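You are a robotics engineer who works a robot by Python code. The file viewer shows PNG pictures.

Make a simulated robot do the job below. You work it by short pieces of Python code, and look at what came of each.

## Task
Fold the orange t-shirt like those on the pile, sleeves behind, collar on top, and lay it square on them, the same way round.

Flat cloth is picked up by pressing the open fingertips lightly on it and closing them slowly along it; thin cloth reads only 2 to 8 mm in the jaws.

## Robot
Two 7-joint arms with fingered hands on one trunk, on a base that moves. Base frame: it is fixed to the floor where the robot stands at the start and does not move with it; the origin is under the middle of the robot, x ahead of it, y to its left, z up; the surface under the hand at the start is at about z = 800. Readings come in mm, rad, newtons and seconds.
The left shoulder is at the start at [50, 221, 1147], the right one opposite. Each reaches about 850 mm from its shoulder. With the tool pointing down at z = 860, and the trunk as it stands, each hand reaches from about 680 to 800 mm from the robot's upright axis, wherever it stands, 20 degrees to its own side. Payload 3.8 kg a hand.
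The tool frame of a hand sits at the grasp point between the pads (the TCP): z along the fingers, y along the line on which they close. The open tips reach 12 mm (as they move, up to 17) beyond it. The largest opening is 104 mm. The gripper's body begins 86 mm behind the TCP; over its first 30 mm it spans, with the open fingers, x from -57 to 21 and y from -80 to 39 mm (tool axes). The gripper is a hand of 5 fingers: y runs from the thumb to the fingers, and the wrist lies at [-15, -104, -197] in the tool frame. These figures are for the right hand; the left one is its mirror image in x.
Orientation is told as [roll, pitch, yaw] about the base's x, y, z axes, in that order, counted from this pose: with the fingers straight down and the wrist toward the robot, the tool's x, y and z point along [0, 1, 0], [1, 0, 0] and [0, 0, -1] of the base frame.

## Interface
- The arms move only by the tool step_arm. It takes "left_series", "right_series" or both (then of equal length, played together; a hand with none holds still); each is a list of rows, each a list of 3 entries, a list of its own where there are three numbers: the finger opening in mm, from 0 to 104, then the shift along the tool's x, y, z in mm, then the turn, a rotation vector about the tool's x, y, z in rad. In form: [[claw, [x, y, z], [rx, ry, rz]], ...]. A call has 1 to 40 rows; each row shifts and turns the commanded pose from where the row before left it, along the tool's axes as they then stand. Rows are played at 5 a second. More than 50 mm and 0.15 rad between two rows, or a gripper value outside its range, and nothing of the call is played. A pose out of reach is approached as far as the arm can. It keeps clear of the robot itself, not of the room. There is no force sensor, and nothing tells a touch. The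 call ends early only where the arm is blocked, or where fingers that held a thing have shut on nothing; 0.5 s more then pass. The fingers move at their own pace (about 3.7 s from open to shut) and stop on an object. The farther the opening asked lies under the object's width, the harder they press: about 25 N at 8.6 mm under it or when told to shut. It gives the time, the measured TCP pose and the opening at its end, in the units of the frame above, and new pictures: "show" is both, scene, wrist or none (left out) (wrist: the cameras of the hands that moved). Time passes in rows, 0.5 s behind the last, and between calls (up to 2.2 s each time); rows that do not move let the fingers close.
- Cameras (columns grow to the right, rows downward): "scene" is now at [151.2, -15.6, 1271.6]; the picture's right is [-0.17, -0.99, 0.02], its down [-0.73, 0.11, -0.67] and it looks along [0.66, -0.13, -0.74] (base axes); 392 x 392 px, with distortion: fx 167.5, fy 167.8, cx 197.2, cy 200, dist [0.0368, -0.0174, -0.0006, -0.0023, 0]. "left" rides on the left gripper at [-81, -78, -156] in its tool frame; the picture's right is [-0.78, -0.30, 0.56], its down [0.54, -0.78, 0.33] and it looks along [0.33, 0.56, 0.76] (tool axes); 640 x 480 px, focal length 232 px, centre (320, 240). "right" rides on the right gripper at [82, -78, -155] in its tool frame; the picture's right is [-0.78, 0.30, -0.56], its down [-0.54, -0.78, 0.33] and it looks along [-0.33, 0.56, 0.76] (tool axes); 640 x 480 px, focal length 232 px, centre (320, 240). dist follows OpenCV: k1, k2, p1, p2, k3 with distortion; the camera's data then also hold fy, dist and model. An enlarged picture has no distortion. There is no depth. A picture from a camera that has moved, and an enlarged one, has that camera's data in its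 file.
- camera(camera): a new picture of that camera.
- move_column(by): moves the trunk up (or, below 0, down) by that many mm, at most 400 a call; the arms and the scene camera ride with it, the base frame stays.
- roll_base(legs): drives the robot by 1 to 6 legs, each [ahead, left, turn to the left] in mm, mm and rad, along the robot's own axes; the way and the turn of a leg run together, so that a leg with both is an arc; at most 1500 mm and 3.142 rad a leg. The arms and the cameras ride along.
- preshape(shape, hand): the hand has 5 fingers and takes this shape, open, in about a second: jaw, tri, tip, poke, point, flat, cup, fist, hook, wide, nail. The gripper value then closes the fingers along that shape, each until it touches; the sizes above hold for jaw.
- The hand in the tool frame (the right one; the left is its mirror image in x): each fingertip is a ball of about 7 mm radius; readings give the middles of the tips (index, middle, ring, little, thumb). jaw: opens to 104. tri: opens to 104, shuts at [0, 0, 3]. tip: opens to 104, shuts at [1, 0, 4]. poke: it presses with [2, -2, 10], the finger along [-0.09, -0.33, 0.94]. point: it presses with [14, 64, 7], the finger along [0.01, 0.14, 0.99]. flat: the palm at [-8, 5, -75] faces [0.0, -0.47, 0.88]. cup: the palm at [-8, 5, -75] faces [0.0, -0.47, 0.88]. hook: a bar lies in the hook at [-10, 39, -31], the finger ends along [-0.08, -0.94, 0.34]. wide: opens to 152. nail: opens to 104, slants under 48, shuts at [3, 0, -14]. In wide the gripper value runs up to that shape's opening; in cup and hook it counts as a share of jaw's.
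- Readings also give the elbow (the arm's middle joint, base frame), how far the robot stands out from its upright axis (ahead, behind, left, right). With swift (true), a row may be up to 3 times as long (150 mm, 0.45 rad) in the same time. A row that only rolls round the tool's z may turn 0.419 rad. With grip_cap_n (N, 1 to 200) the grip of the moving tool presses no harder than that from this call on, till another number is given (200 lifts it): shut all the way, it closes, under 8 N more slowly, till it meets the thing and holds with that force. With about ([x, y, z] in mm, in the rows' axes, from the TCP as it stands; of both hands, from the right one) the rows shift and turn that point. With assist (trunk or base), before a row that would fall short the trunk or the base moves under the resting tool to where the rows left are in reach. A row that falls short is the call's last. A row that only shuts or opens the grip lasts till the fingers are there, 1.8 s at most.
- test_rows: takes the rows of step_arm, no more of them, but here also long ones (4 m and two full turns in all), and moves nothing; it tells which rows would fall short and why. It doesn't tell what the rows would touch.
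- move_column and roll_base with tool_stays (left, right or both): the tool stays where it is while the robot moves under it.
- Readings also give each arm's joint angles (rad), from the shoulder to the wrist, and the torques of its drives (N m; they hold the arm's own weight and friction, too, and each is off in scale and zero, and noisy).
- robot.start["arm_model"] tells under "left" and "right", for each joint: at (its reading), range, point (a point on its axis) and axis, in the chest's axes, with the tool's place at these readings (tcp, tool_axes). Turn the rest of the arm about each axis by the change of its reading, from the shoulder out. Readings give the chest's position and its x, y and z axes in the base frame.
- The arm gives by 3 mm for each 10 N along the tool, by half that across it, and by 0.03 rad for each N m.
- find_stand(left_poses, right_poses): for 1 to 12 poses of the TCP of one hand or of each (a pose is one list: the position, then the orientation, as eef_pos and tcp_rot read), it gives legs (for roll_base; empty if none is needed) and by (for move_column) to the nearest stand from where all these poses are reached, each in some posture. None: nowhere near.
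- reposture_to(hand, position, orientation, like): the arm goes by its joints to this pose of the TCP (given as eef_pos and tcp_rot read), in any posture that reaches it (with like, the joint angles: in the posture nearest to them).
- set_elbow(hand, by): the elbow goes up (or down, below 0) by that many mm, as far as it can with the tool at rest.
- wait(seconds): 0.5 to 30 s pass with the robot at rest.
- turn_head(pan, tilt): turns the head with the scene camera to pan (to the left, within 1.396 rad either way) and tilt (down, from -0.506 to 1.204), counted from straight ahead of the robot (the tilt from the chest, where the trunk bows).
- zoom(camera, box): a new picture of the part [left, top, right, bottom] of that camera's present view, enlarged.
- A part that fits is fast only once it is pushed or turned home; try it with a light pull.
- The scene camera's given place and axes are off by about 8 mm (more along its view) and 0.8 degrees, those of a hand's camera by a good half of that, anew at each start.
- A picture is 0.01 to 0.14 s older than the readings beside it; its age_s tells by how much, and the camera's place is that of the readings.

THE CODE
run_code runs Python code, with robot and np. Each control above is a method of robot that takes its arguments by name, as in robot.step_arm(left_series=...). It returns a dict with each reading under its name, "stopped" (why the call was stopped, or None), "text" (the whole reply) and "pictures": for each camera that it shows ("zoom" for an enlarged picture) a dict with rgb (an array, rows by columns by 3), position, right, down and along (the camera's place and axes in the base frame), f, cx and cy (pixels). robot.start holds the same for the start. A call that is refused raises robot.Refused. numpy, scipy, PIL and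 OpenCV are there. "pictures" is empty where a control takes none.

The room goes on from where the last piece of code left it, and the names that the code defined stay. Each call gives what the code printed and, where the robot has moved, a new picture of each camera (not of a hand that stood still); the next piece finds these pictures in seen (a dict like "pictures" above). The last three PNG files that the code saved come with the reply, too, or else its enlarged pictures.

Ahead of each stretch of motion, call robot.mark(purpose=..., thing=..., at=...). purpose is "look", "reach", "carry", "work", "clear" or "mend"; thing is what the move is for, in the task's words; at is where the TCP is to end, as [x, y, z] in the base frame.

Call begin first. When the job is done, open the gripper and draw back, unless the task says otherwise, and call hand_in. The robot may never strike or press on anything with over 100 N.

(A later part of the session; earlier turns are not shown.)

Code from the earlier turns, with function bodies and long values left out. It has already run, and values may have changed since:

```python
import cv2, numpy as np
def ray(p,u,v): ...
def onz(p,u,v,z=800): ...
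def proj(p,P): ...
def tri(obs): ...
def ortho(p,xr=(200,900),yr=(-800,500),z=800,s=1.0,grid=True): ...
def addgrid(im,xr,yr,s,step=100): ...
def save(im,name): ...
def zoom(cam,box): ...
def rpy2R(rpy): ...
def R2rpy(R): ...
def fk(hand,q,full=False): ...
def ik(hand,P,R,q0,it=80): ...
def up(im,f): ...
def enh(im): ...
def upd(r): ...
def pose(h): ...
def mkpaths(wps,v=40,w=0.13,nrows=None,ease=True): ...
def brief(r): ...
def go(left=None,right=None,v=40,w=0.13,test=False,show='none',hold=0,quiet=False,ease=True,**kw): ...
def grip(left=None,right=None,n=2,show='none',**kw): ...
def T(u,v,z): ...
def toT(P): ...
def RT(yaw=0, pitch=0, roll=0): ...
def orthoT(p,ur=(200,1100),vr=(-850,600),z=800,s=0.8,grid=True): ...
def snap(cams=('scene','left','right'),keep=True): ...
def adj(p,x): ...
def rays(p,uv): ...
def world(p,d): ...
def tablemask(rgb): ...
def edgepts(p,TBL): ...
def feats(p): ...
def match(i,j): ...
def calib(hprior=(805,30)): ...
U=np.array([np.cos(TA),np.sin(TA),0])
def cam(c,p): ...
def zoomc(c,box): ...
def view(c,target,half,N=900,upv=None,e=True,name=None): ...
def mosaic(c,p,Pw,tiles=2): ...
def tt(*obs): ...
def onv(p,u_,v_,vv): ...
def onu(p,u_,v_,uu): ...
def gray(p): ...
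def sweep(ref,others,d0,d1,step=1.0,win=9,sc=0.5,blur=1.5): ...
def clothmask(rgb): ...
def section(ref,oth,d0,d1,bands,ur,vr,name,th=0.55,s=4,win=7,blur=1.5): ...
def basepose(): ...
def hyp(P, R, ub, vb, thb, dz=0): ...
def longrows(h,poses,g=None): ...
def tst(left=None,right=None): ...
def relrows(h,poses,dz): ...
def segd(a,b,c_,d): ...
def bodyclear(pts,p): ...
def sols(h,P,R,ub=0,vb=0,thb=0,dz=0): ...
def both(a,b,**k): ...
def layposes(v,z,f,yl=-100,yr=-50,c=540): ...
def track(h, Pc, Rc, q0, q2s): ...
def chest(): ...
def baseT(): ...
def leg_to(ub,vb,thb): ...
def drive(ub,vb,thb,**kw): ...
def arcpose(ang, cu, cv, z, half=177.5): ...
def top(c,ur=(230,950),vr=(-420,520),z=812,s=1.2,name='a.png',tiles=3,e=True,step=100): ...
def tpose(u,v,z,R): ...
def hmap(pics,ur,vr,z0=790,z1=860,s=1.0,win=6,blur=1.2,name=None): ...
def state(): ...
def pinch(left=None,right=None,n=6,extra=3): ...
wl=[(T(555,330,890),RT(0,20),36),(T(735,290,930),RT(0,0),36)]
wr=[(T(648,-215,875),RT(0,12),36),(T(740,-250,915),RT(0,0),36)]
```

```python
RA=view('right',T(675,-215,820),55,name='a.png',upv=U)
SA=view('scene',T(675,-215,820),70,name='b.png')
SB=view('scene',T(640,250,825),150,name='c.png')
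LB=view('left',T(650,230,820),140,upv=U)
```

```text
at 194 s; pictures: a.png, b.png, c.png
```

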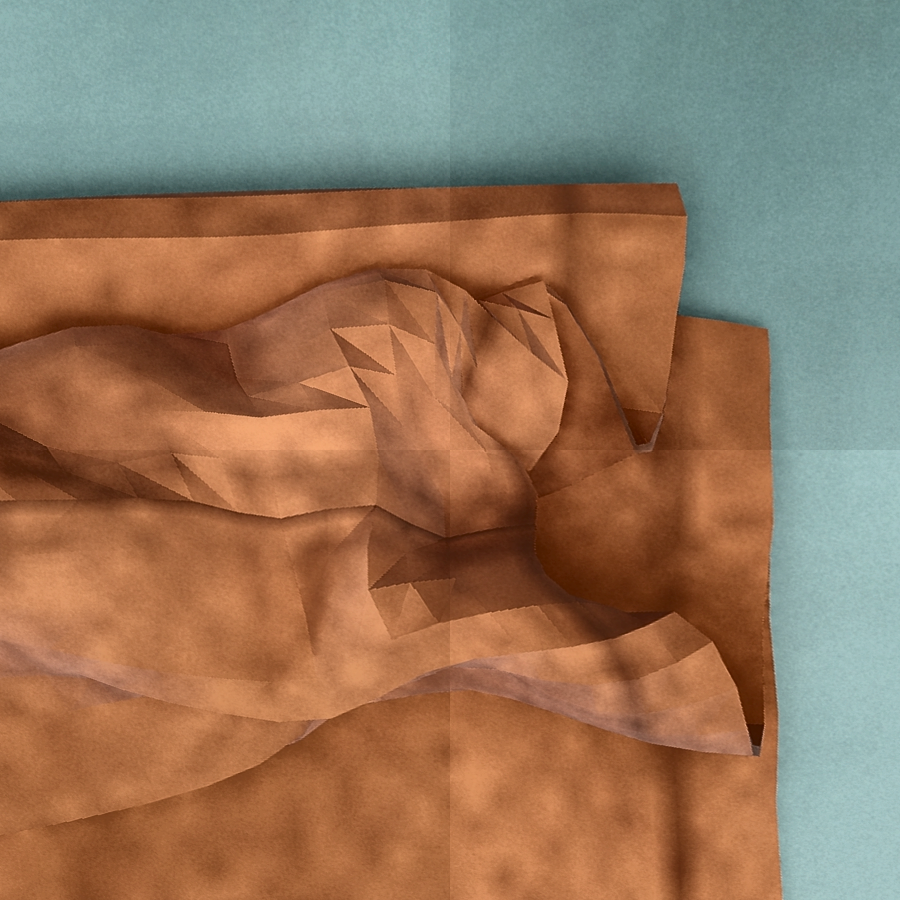

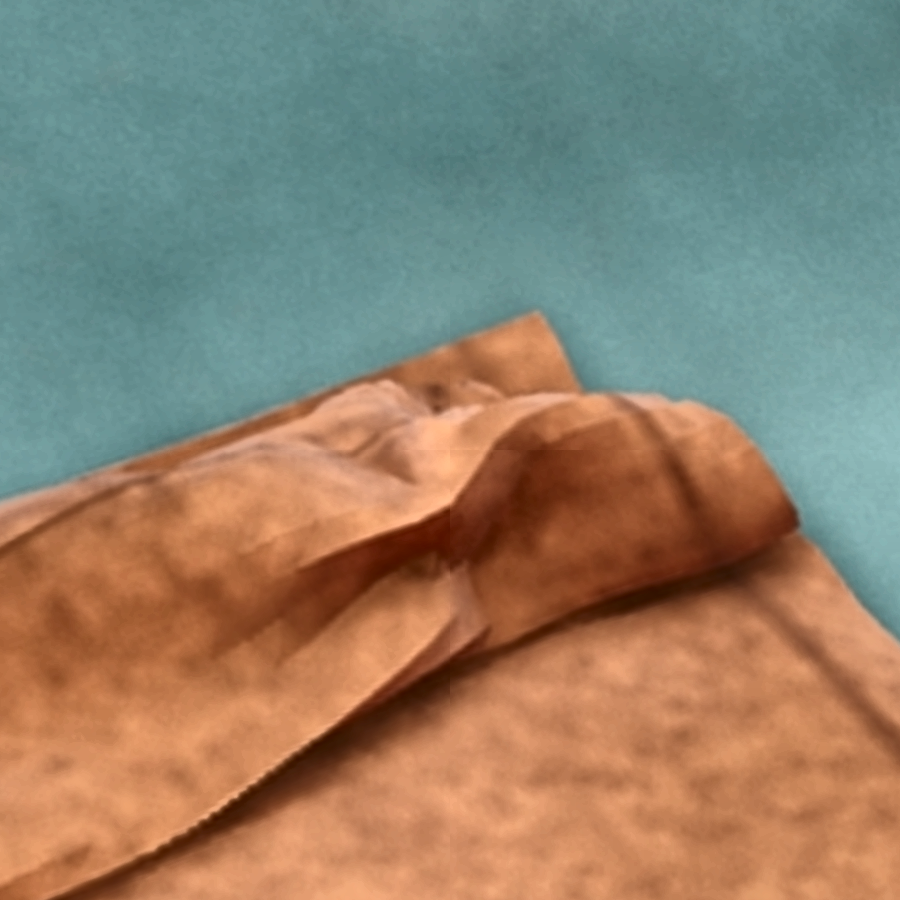

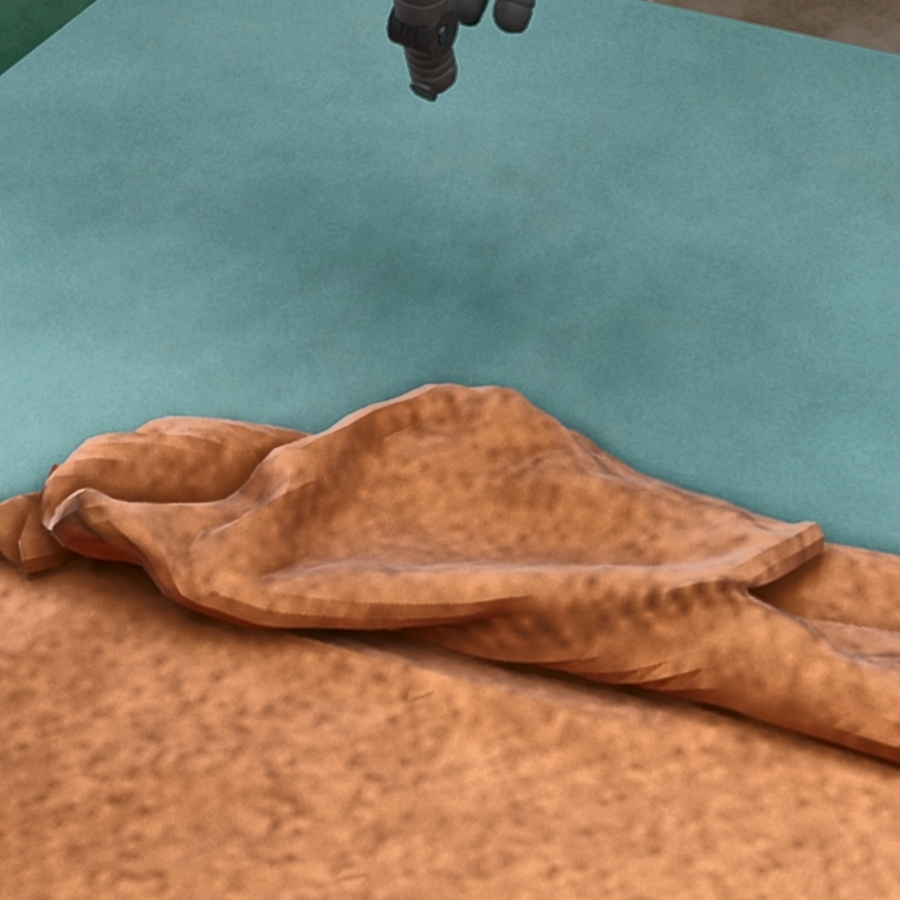

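```python
print('lobe',tt((LB,310,378),(SB,435,385)),'lobe2',tt((LB,395,362),(SB,515,390)),'cuff',tt((LB,470,340),(SB,590,447)),'C2',tt((LB,797,435),(SB,815,525)))
print('hem tip',tt((RA,757,754),(SA,798,525)),'fold corner',tt((RA,680,186),(SA,540,313)),'ridge',tt((RA,670,613),(SA,655,395)),'bump',tt((RA,385,272),(SA,385,382)),'seam',tt((RA,20,500),(SA,120,480)))
for z in (825,835): print([toT(onz(RA,*a,z)).round().tolist() for a in [(20,500),(280,518),(372,507),(445,537),(530,527)]])
H,b_=hmap([RA,SA],(620,730),(-270,-140),z0=800,z1=860,s=2,win=8,blur=2,name='a.png')
```

```text
lobe (array([672.8, 272.5, 821.9]), array([1.3, 1.3])) lobe2 (array([677.5, 244.7, 825.6]), array([1.8, 1.8])) cuff (array([687.7, 221.5, 800.2]), array([3.5, 3.5])) C2 (array([654.2, 127.9, 826.8]), array([0.7, 0.7]))
hem tip (array([ 636.8, -254.9,  817.3]), array([0.3, 0.3])) fold corner (array([ 708.8, -247.6,  812.9]), array([1.5, 1.5])) ridge (array([ 655.5, -239.2,  835.1]), array([0.7, 0.7])) bump (array([ 695.2, -210.1,  820.9]), array([3.5, 3.5])) seam (array([ 670.2, -161.2,  837.2]), array([3.4, 3.4]))
[[669.0, -164.0, 825.0], [667.0, -194.0, 825.0], [668.0, -205.0, 825.0], [664.0, -214.0, 825.0], [666.0, -224.0, 825.0]]
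[[669.0, -164.0, 835.0], [667.0, -193.0, 835.0], [668.0, -204.0, 835.0], [665.0, -212.0, 835.0], [666.0, -222.0, 835.0]]
at 194 s; pictures: a.png
```

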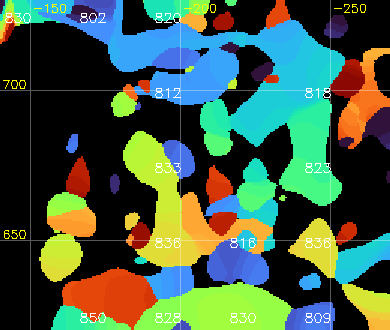

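```python
robot.mark(purpose='mend',thing='orange t-shirt (far cuff and side seam)',at=T(686,254,816).tolist())
r=go(left=[(T(688,256,860),RT(0),32),(T(686,254,816),RT(0),32)],right=[(T(668,-205,865),RT(0),22),(T(667,-203,826),RT(0),22)],v=[28,14],quiet=True); state()
a_=view('left',T(680,254,815),70,name='a.png'); b_=view('right',T(667,-205,820),60,name='b.png')
```

```text
left [686.3 252.8 817.5] [-0.002, 0.003, -0.262] tips [[-6.1, 22.8, 4.0], [10.7, 22.6, 3.0], [27.2, 22.9, -0.5], [42.0, 25.5, -11.6], [0.1, -23.4, 2.8]] tq [15.17, 1.93, 5.84, 4.63, -0.38, 0.75, -0.02]
right [ 667.8 -203.   826.3] [-0.005, 0.002, -0.263] tips [[6.0, 17.2, 4.0], [-10.8, 17.9, 4.0], [-26.6, 18.4, 0.2], [-42.6, 20.2, -12.0], [-0.4, -19.3, 2.4]] tq [15.27, 4.18, 6.55, 4.26, -0.41, 0.66, 0.03]
at 196 s; pictures: scene, right, left, a.png, b.png
```

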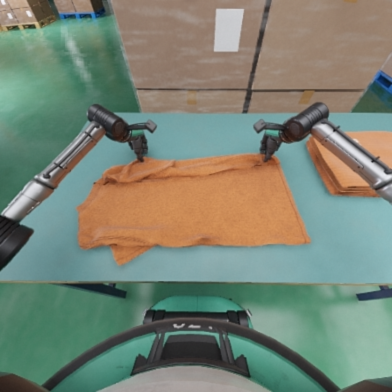

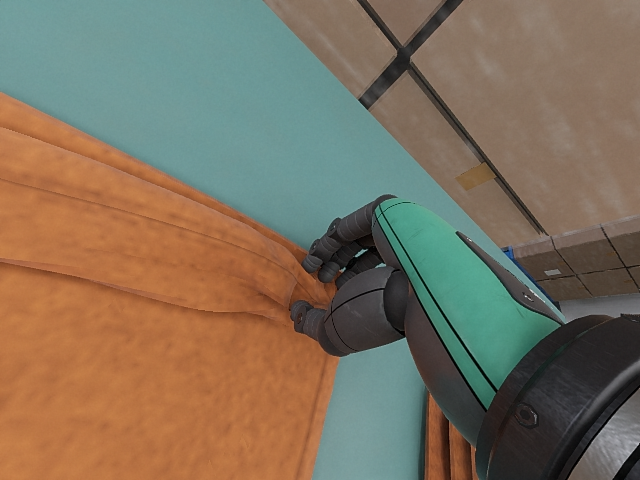

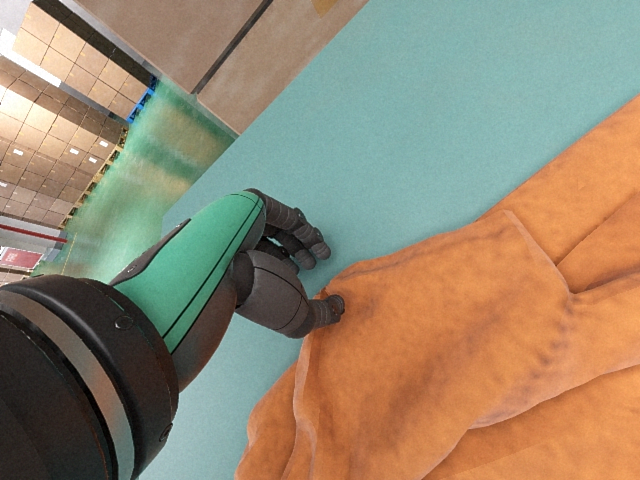

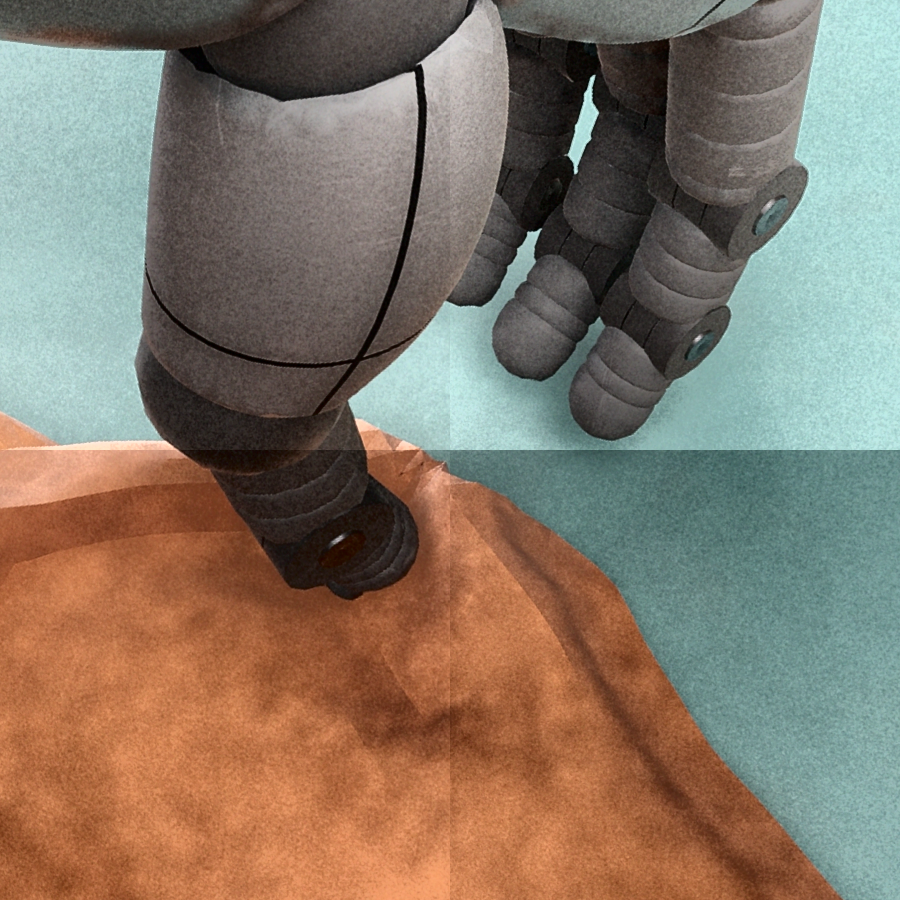

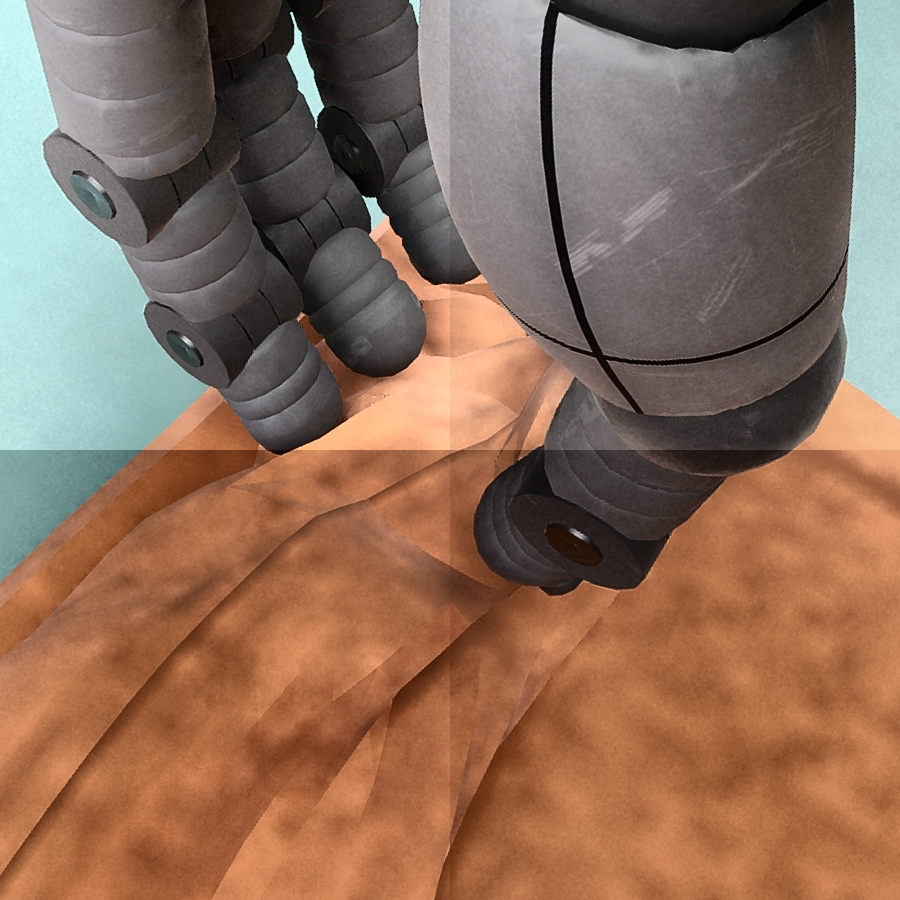

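```python
r=pinch(left=-12,right=0)
wl=[(T(700,254,865),RT(0,5),0),(T(810,250,895),RT(0,20),0)]
wr=[(T(680,-204,860),RT(0,3),0),(T(760,-208,872),RT(0,12),0)]
t=go(left=wl,right=wr,test=True)
if 'every row is in reach' in t: r=go(left=wl,right=wr,v=22,quiet=True); state()
TOP=top('scene',z=810)
b_=view('left',T(720,230,840),170,name='b.png')
c_=view('right',T(720,-170,830),130,name='c.png')
```

```text
None 198.3
left [674.  252.3 817.7] [-0.002, 0.002, -0.262] tips [[-6.6, 3.7, 5.4], [11.5, -1.5, 3.4], [28.2, 1.3, 0.3], [42.0, 2.1, -11.7], [1.9, -7.1, 4.4]] tq [14.43, 2.8, 5.86, 4.32, -0.35, 0.6, -0.06]
right [ 666.9 -203.2  826.2] [-0.005, 0.002, -0.263] tips [[8.2, 2.1, 4.2], [-10.9, 1.9, 4.6], [-28.6, 0.4, 0.5], [-43.0, 0.8, -12.0], [-2.1, 0.9, 3.2]] tq [15.74, 3.67, 6.45, 3.89, -0.36, 0.6, 0.0]
6 rows; [('every row is in reach', '')]
left [809.6 251.5 895.4] [-0.002, -0.351, -0.251] tips [[-8.4, 3.7, 5.1], [9.0, -2.6, 3.4], [27.5, -0.2, -0.1], [43.0, 2.4, -12.2], [0.1, -5.3, 2.8]] tq [18.07, 1.73, 5.12, 5.45, -0.41, 0.96, 0.01]
right [ 760.6 -208.2  871.7] [0.004, -0.207, -0.262] tips [[7.8, 3.7, 5.0], [-11.3, 2.9, 4.0], [-28.0, 4.0, 0.0], [-43.7, 4.4, -11.9], [-1.8, -4.4, 1.5]] tq [18.64, 2.3, 5.86, 4.24, -0.41, 0.91, 0.0]
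at 202 s; pictures: scene, right, left, a.png, b.png, c.png
```

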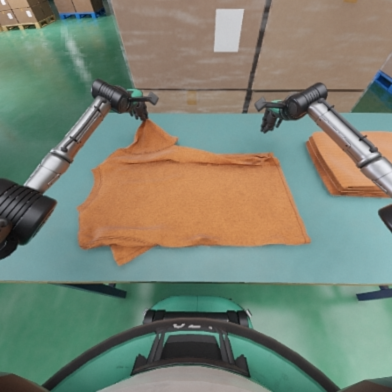

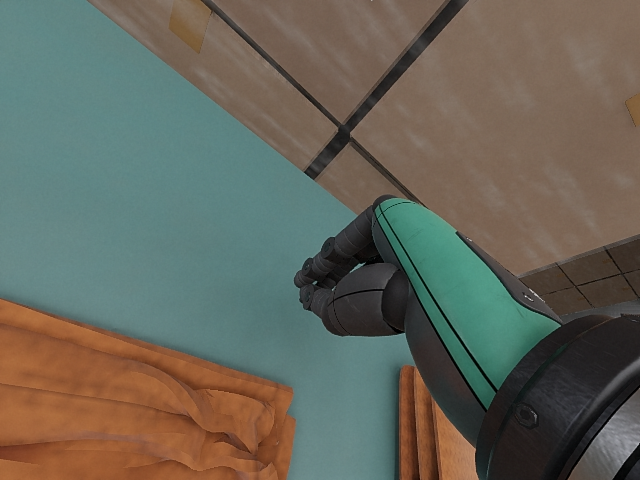

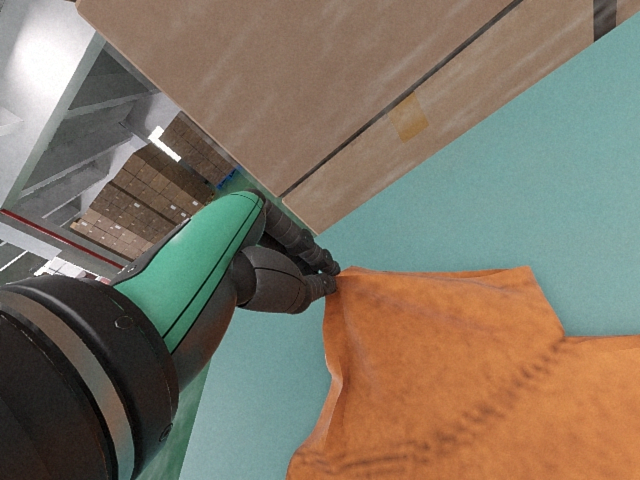

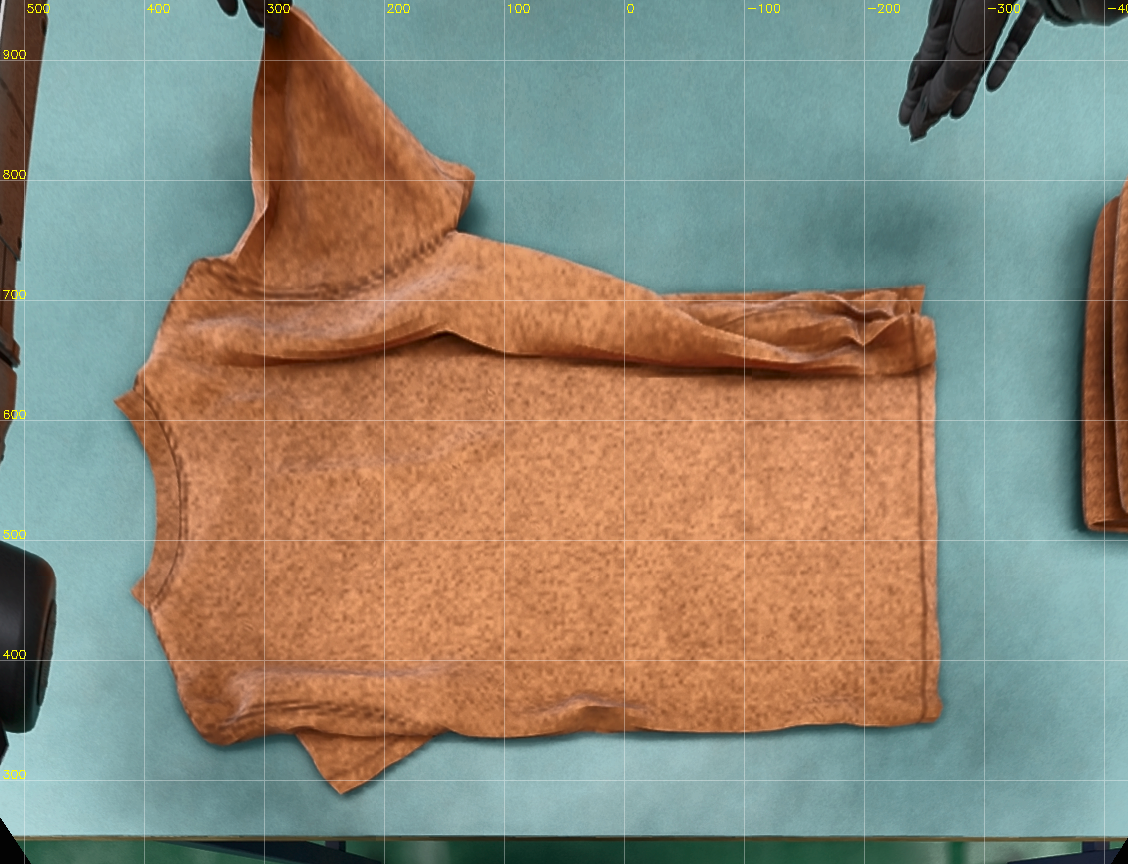

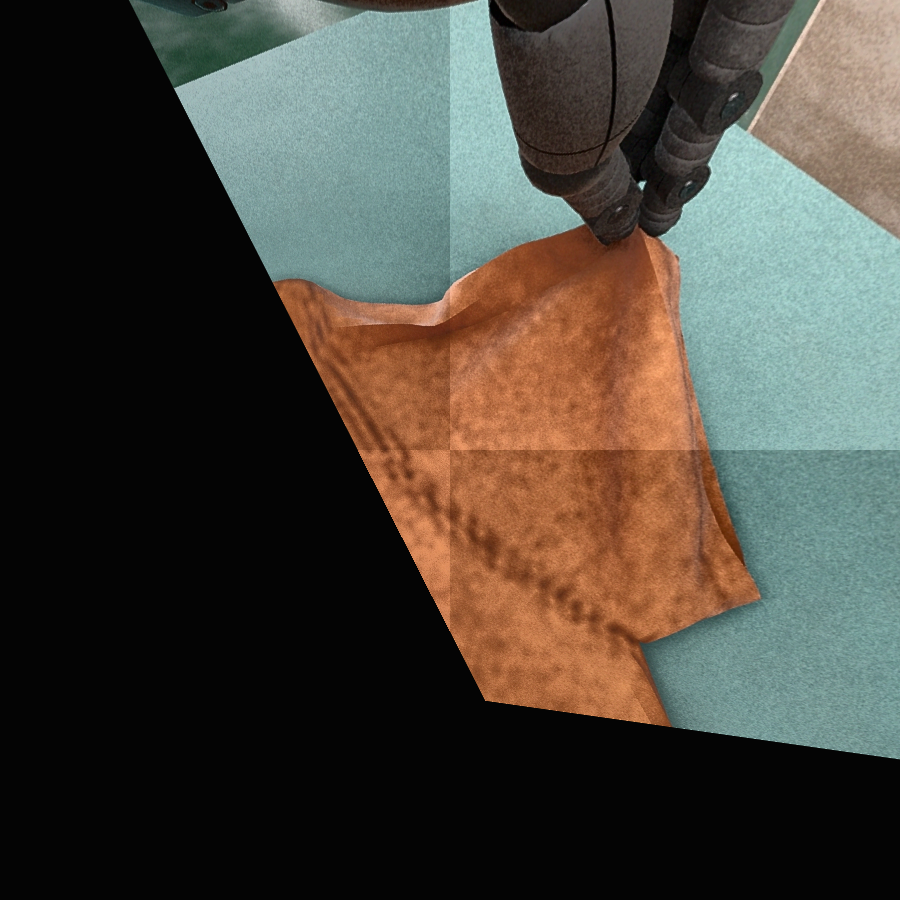

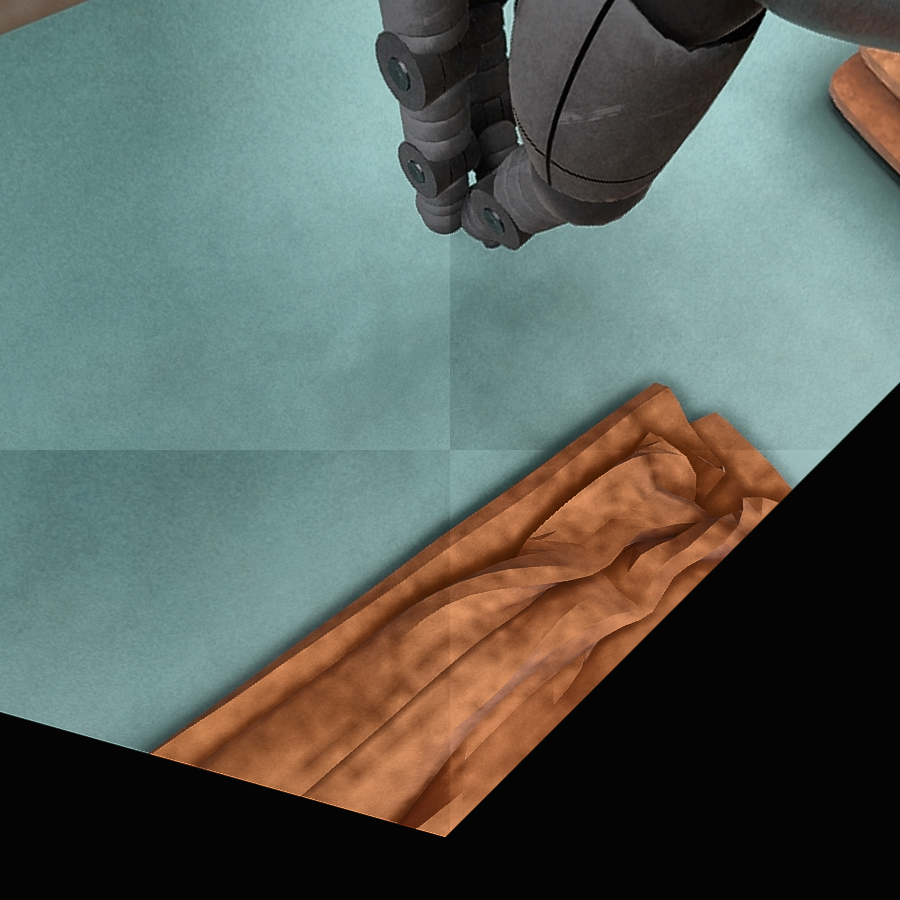

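```python
robot.mark(purpose='mend',thing='orange t-shirt (side seam at the hem)',at=T(667,-200,817).tolist())
r=go(right=[(T(700,-215,880),RT(0),26)],v=22,quiet=True)
top('right',(610,740),(-280,-100),z=822,s=5,name='a.png',step=20)
b_=view('scene',T(675,-190,820),90,name='b.png')
```

```text
at 203 s; pictures: scene, right, a.png, b.png
```

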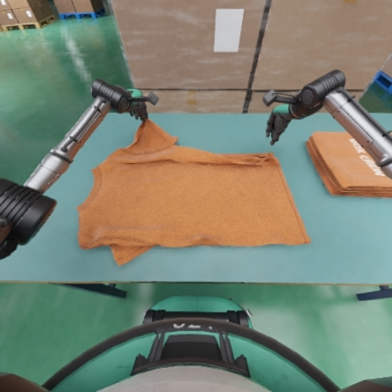

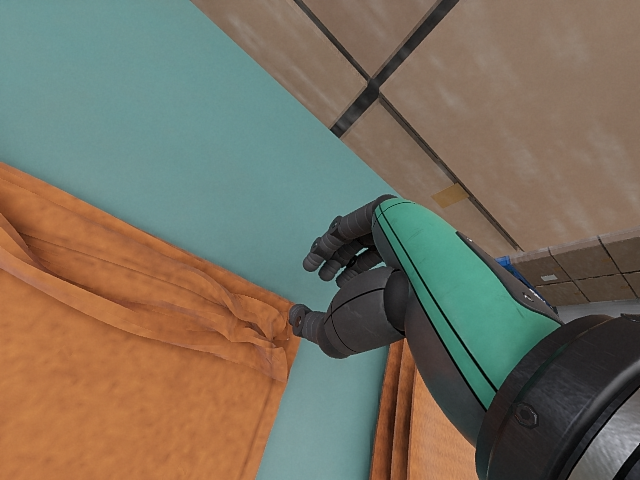

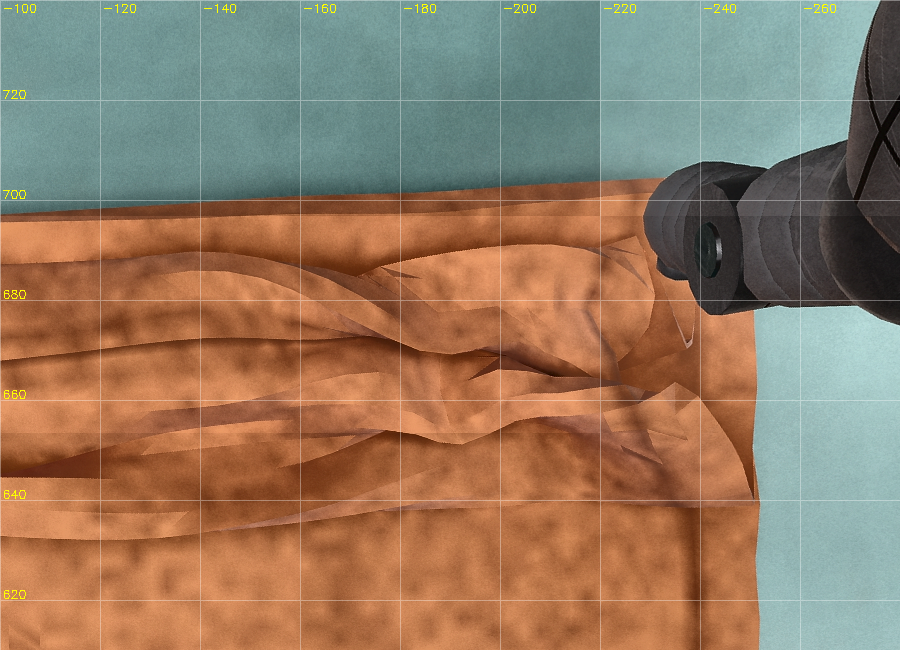

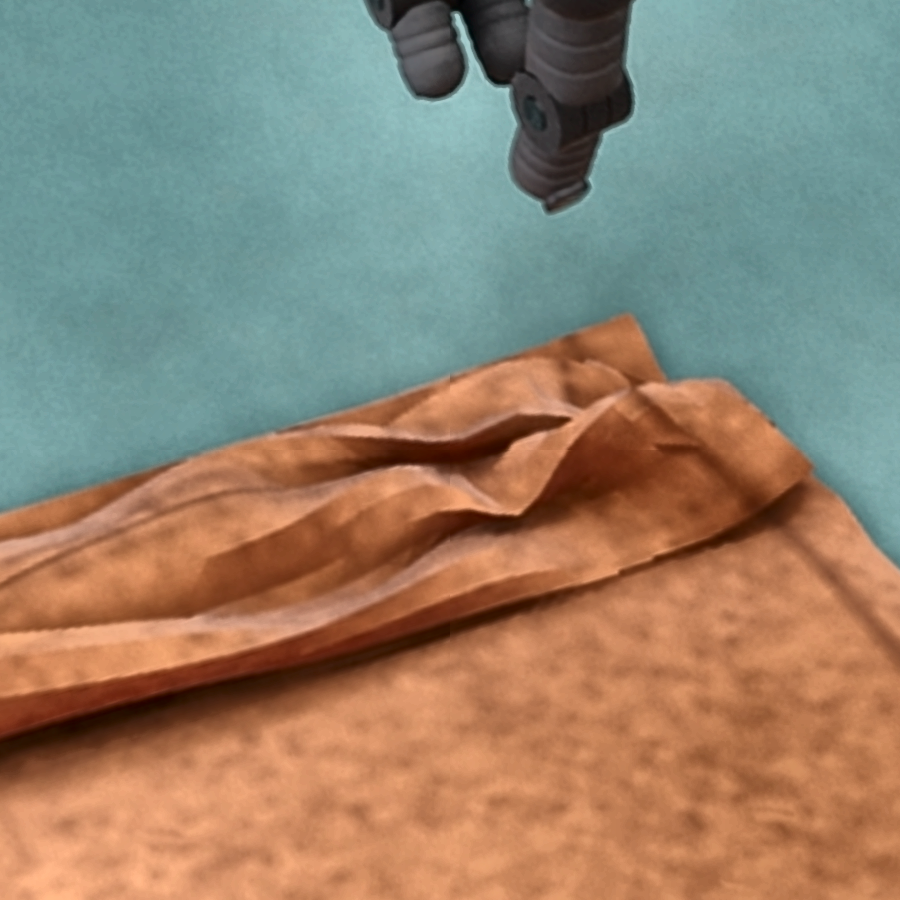

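```python
r=go(right=[(T(671,-200,850),RT(0),28),(T(670,-200,815),RT(0),28)],v=[22,12],quiet=True); state()
```

```text
left [809.6 251.3 894.7] [-0.004, -0.355, -0.253] tips [[-8.4, 3.7, 5.1], [9.0, -2.6, 3.4], [27.5, -0.2, -0.1], [43.0, 2.4, -12.2], [0.1, -5.3, 2.8]] tq [18.93, 1.58, 4.94, 5.7, -0.3, 0.83, 0.01]
right [ 670.2 -199.9  814.9] [-0.002, -0.002, -0.263] tips [[5.7, 21.1, 4.0], [-11.4, 21.3, 3.7], [-27.6, 21.6, 0.1], [-42.6, 22.2, -11.4], [-0.3, -22.8, 3.2]] tq [14.48, 3.13, 6.48, 4.05, -0.31, 0.62, -0.03]
at 205 s; pictures: scene, right
```

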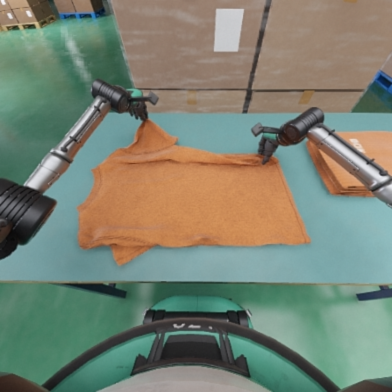

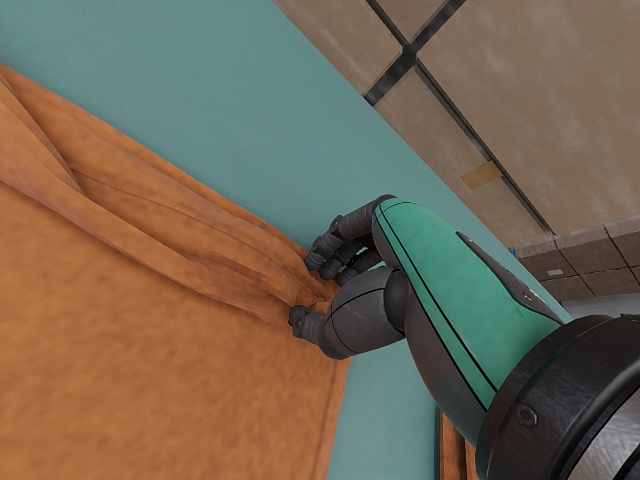

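```python
r=pinch(right=0)
r=go(right=[(T(680,-202,845),RT(0,3),0),(T(735,-206,868),RT(0,10),0)],v=18,quiet=True); state()
c_=view('right',T(700,-180,830),120,name='c.png')
b_=view('scene',T(700,-170,830),130,name='b.png')
```

```text
None 210.4
left [809.5 251.6 895.2] [-0.004, -0.355, -0.253] tips [[-8.4, 3.7, 5.1], [9.0, -2.6, 3.4], [27.5, -0.2, -0.1], [43.0, 2.4, -12.2], [0.1, -5.3, 2.8]] tq [18.13, 1.02, 5.3, 5.52, -0.42, 0.92, -0.03]
right [ 670.1 -199.6  816.4] [0.0, -0.003, -0.263] tips [[4.7, 5.9, 5.3], [-12.3, 5.4, 5.0], [-27.3, -0.5, 1.3], [-42.2, 2.0, -12.3], [0.0, -7.5, 5.5]] tq [14.48, 3.93, 5.73, 3.19, -0.42, 0.33, -0.05]
left [810.  251.4 894.9] [-0.004, -0.355, -0.253] tips [[-8.4, 3.7, 5.1], [8.9, -3.7, 2.8], [27.5, -0.2, -0.1], [43.0, 2.4, -12.2], [0.1, -5.3, 2.8]] tq [18.42, 0.92, 4.95, 5.25, -0.34, 0.94, -0.05]
right [ 735.4 -206.6  867. ] [0.002, -0.174, -0.262] tips [[4.7, 5.9, 5.3], [-12.3, 5.4, 5.0], [-27.3, -0.5, 1.3], [-42.2, 2.0, -12.3], [0.0, -7.5, 5.5]] tq [17.26, 3.69, 6.6, 4.31, -0.51, 0.91, 0.01]
at 213 s; pictures: scene, right, c.png, b.png
```

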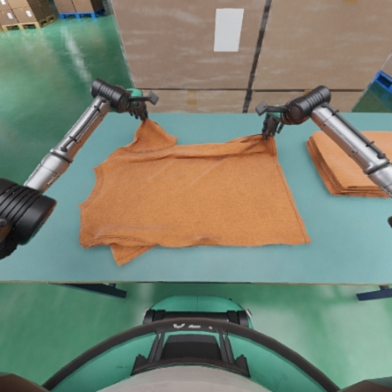

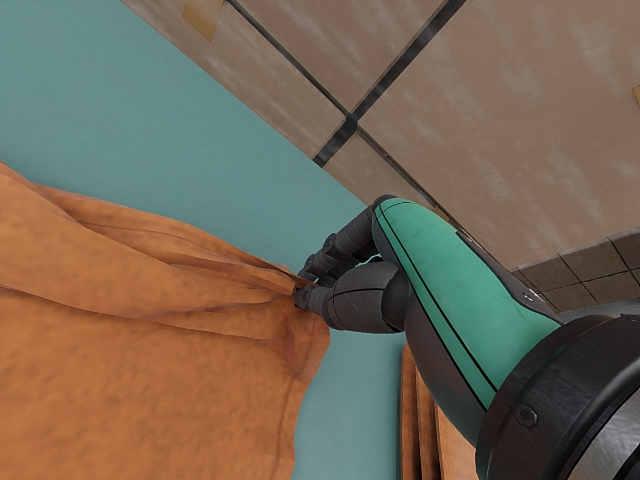

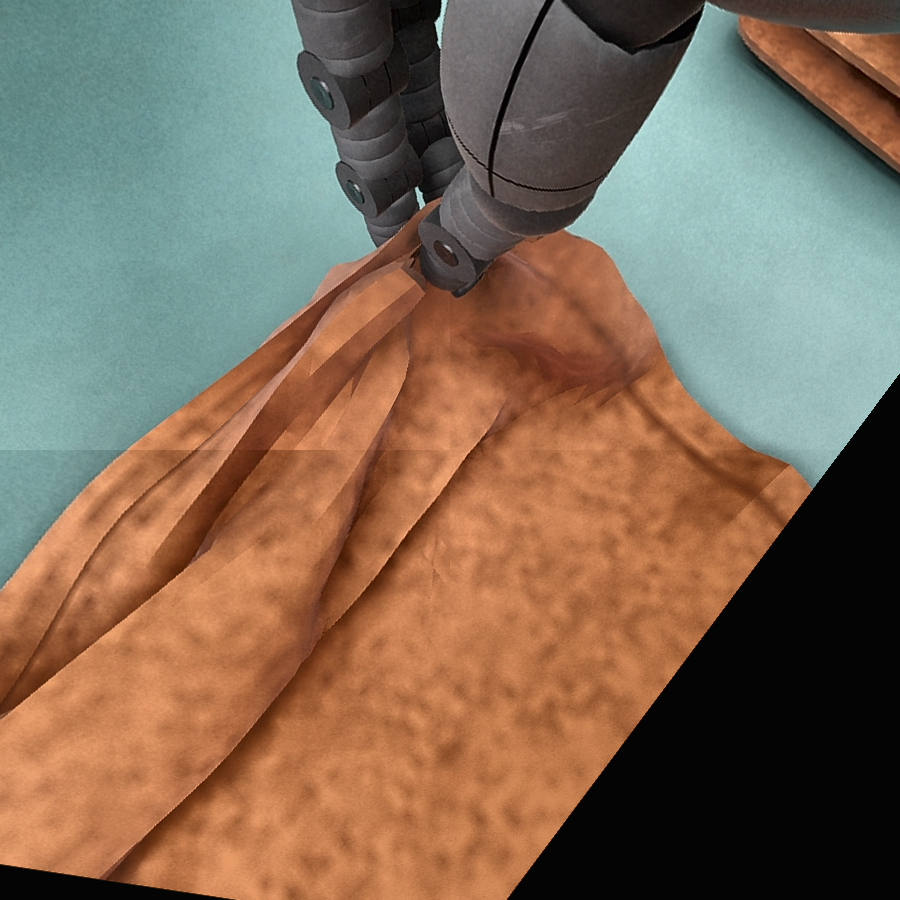

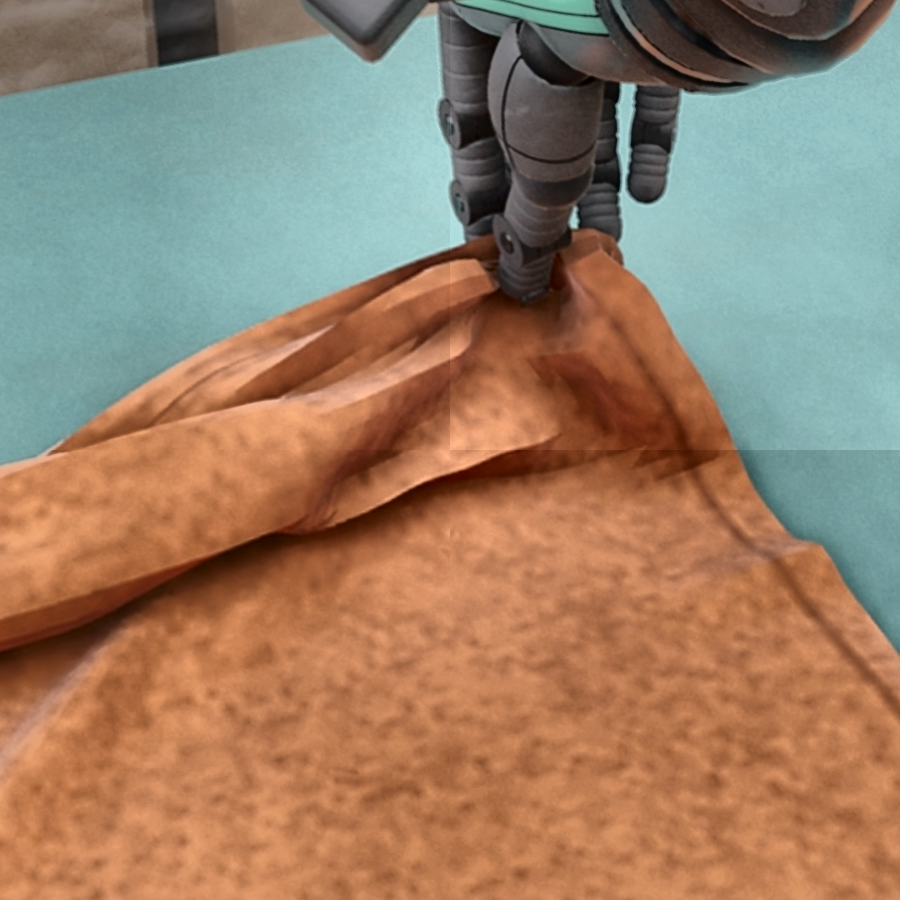

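```python
wl=[(T(872,258,850),RT(0,30),0)]
wr=[(T(778,-215,840),RT(0,20),0)]
t=go(left=wl,right=wr,test=True)
if 'every row is in reach' in t: r=go(left=wl,right=wr,v=16,quiet=True); state()
TOP=top('scene',z=805)
b_=view('left',T(760,200,820),190,name='b.png')
c_=view('right',T(740,-130,820),150,name='c.png')
```

```text
2 rows; [('every row is in reach', '')]
left [871.6 257.9 849.9] [0.002, -0.517, -0.267] tips [[-8.4, 3.7, 5.1], [8.9, -3.7, 2.8], [27.5, -0.2, -0.1], [43.0, 2.4, -12.2], [0.1, -5.3, 2.8]] tq [19.12, 0.47, 3.15, 6.16, -0.26, 0.95, 0.04]
right [ 777.1 -214.8  839.5] [-0.003, -0.346, -0.257] tips [[4.7, 5.9, 5.3], [-12.3, 5.4, 5.0], [-27.3, -0.5, 1.3], [-42.2, 2.0, -12.3], [0.0, -8.1, 4.6]] tq [17.55, 3.75, 6.08, 5.0, -0.47, 0.92, 0.04]
at 217 s; pictures: scene, right, left, a.png, b.png, c.png
```

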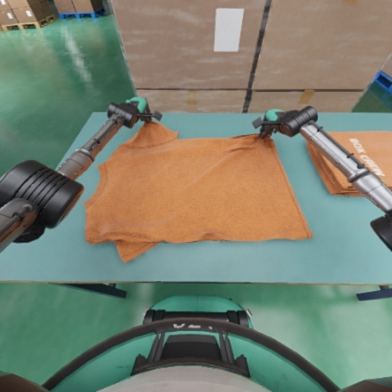

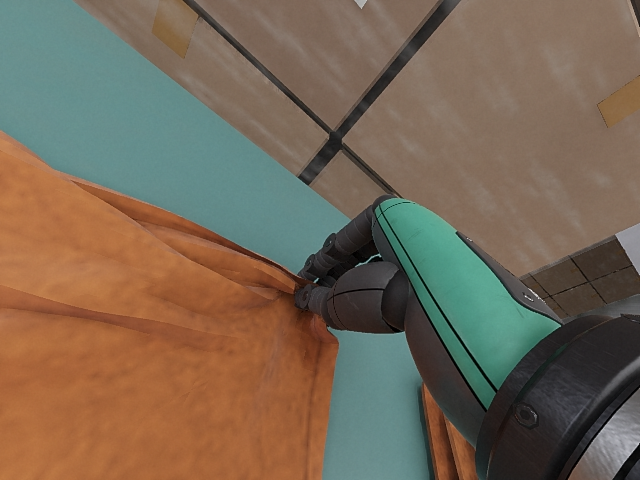

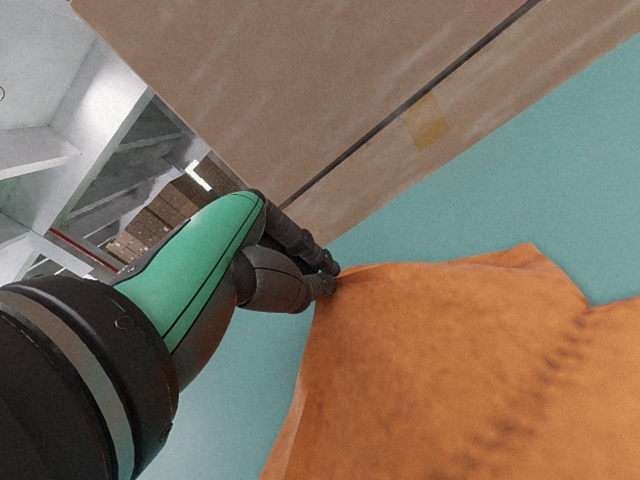

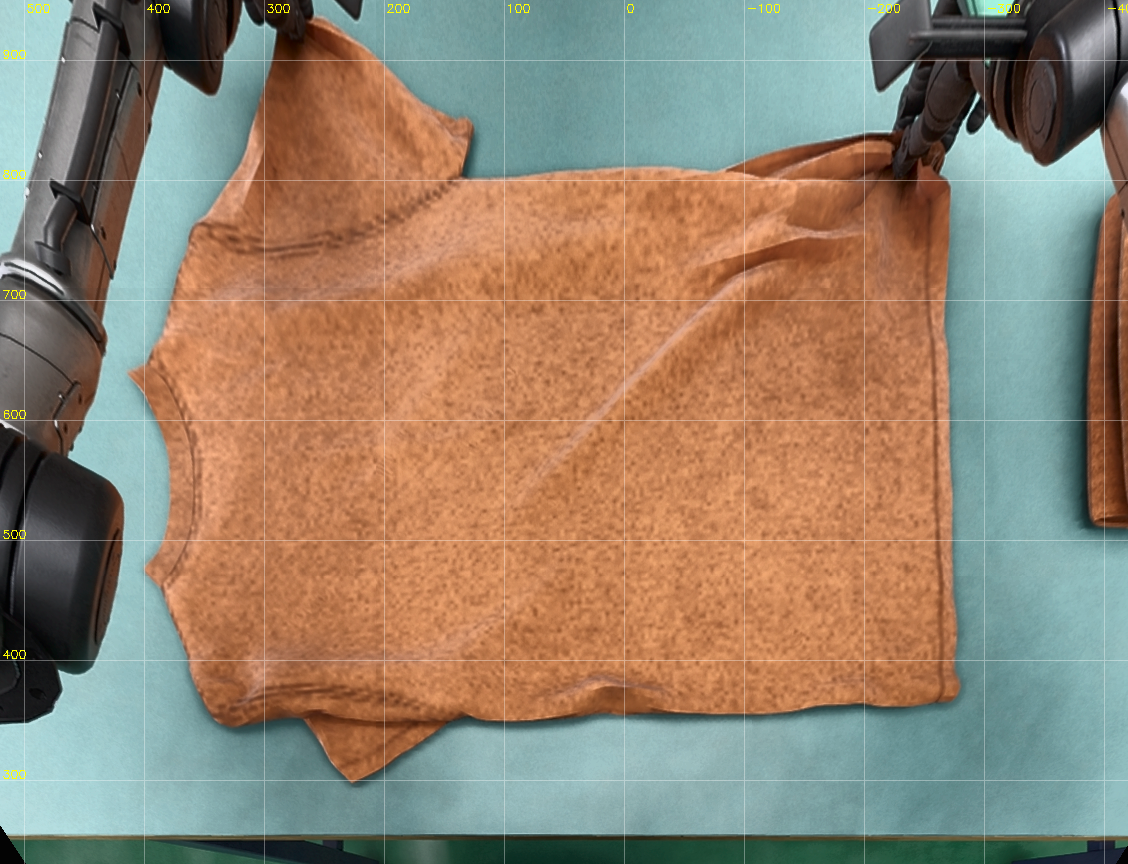

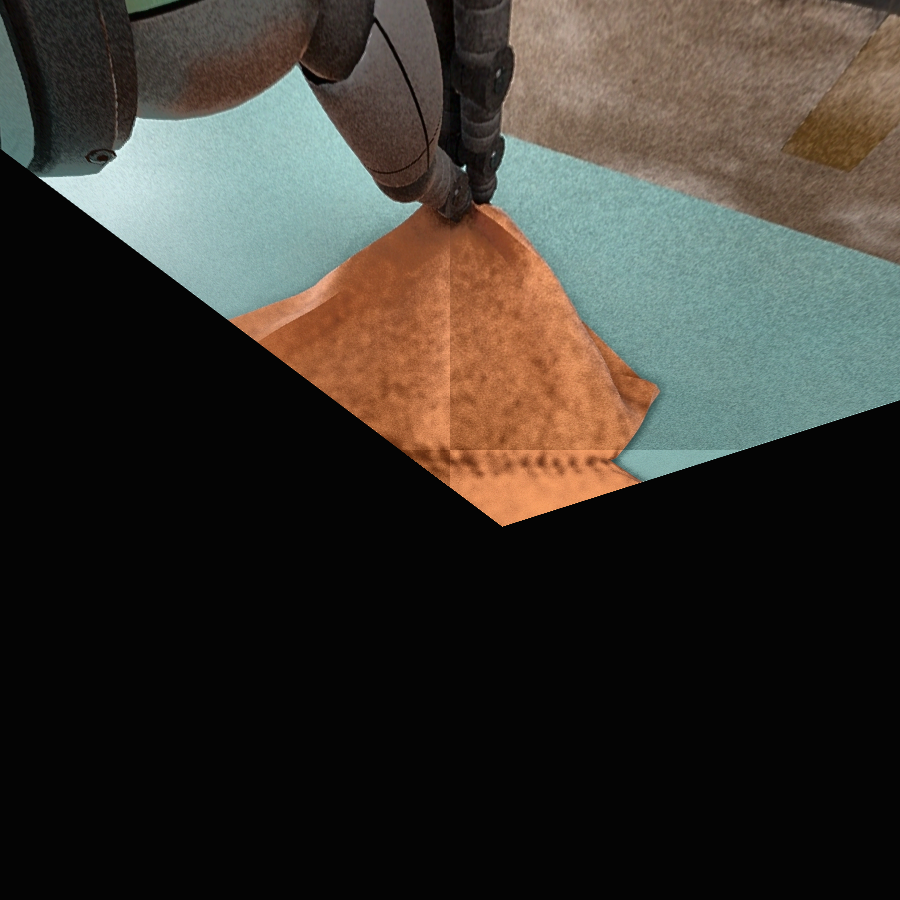

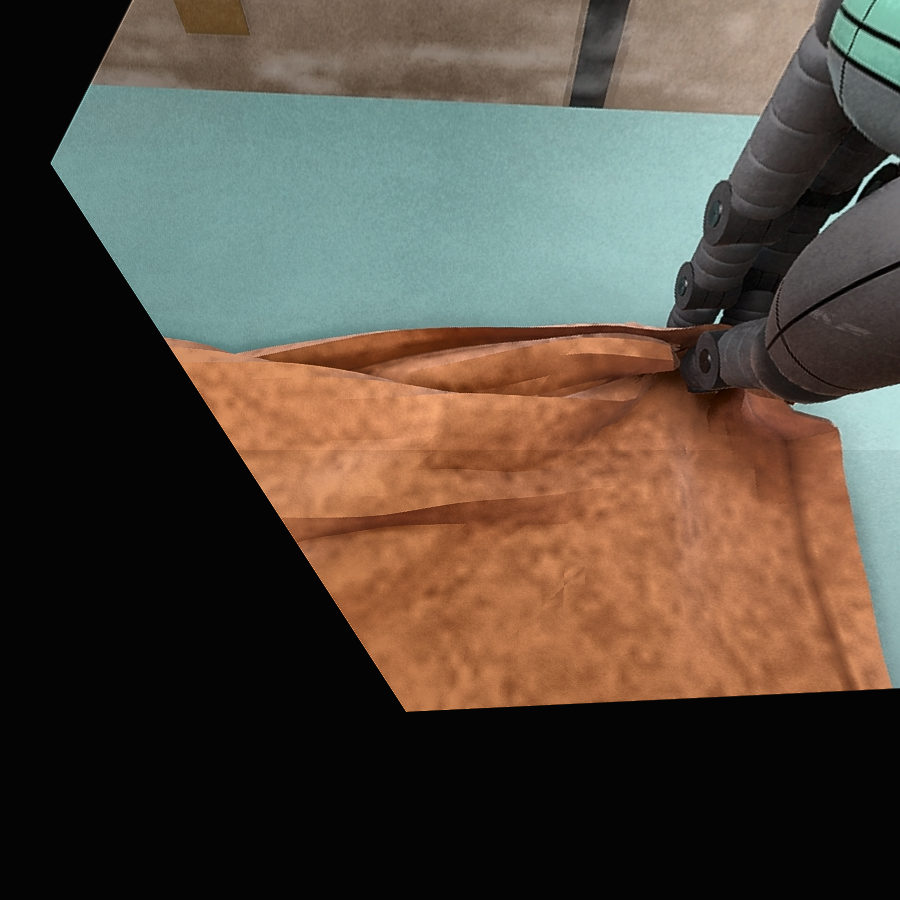

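```python
def arc(p0,p1,hmax,zend,pit0,pit1,n=6,yaw0=0,yaw1=0):
    out=[]
    for i in range(1,n+1):
        a=np.pi*i/n; s=(1-np.cos(a))/2
        z=(1-s)*p0[2]+s*zend+(hmax-(p0[2]+zend)/2)*np.sin(a)
        out.append((T(p0[0]+(p1[0]-p0[0])*s,p0[1]+(p1[1]-p0[1])*s,z),RT(yaw0+(yaw1-yaw0)*s,pit0+(pit1-pit0)*s),0))
    return out
wl=arc((872,258,850),(530,238),955,845,30,10); wr=arc((777,-215,840),(668,-221),880,835,20,10)
print([toT(w[0]).round().tolist() for w in wl],[toT(w[0]).round().tolist() for w in wr])
t=go(left=wl,right=wr,test=True,v=26)
if 'every row is in reach' in t:
    robot.mark(purpose='work',thing='orange t-shirt (far side fold)',at=wl[-1][0].tolist())
    r=go(left=wl,right=wr,v=26,quiet=True); state()
TOP=top('scene',z=810)
b_=view('left',T(640,230,820),190,name='b.png')
c_=view('right',T(700,-130,820),150,name='c.png')
```

```text
[[849.0, 257.0, 903.0], [786.0, 253.0, 942.0], [701.0, 248.0, 955.0], [616.0, 243.0, 939.0], [553.0, 239.0, 899.0], [530.0, 238.0, 845.0]] [[770.0, -215.0, 861.0], [750.0, -216.0, 876.0], [722.0, -218.0, 880.0], [695.0, -219.0, 873.0], [675.0, -221.0, 857.0], [668.0, -221.0, 835.0]]
18 rows; [('every row is in reach', '')]
left [530.7 236.8 843.4] [0.0, -0.178, -0.254] tips [[-8.1, 4.1, 4.9], [8.9, -3.7, 2.8], [27.5, -0.2, -0.1], [43.0, 2.4, -12.2], [0.5, -3.6, 2.9]] tq [9.31, 3.91, 6.26, 4.23, -0.6, 0.46, -0.02]
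right [ 668.  -220.5  835.3] [0.003, -0.179, -0.264] tips [[4.7, 5.9, 5.3], [-12.3, 5.4, 5.0], [-27.3, -0.5, 1.3], [-42.2, 2.0, -12.3], [0.5, -7.9, 4.5]] tq [14.92, 5.19, 7.12, 4.0, -0.44, 0.65, 0.0]
at 221 s; pictures: scene, right, left, a.png, b.png, c.png
```

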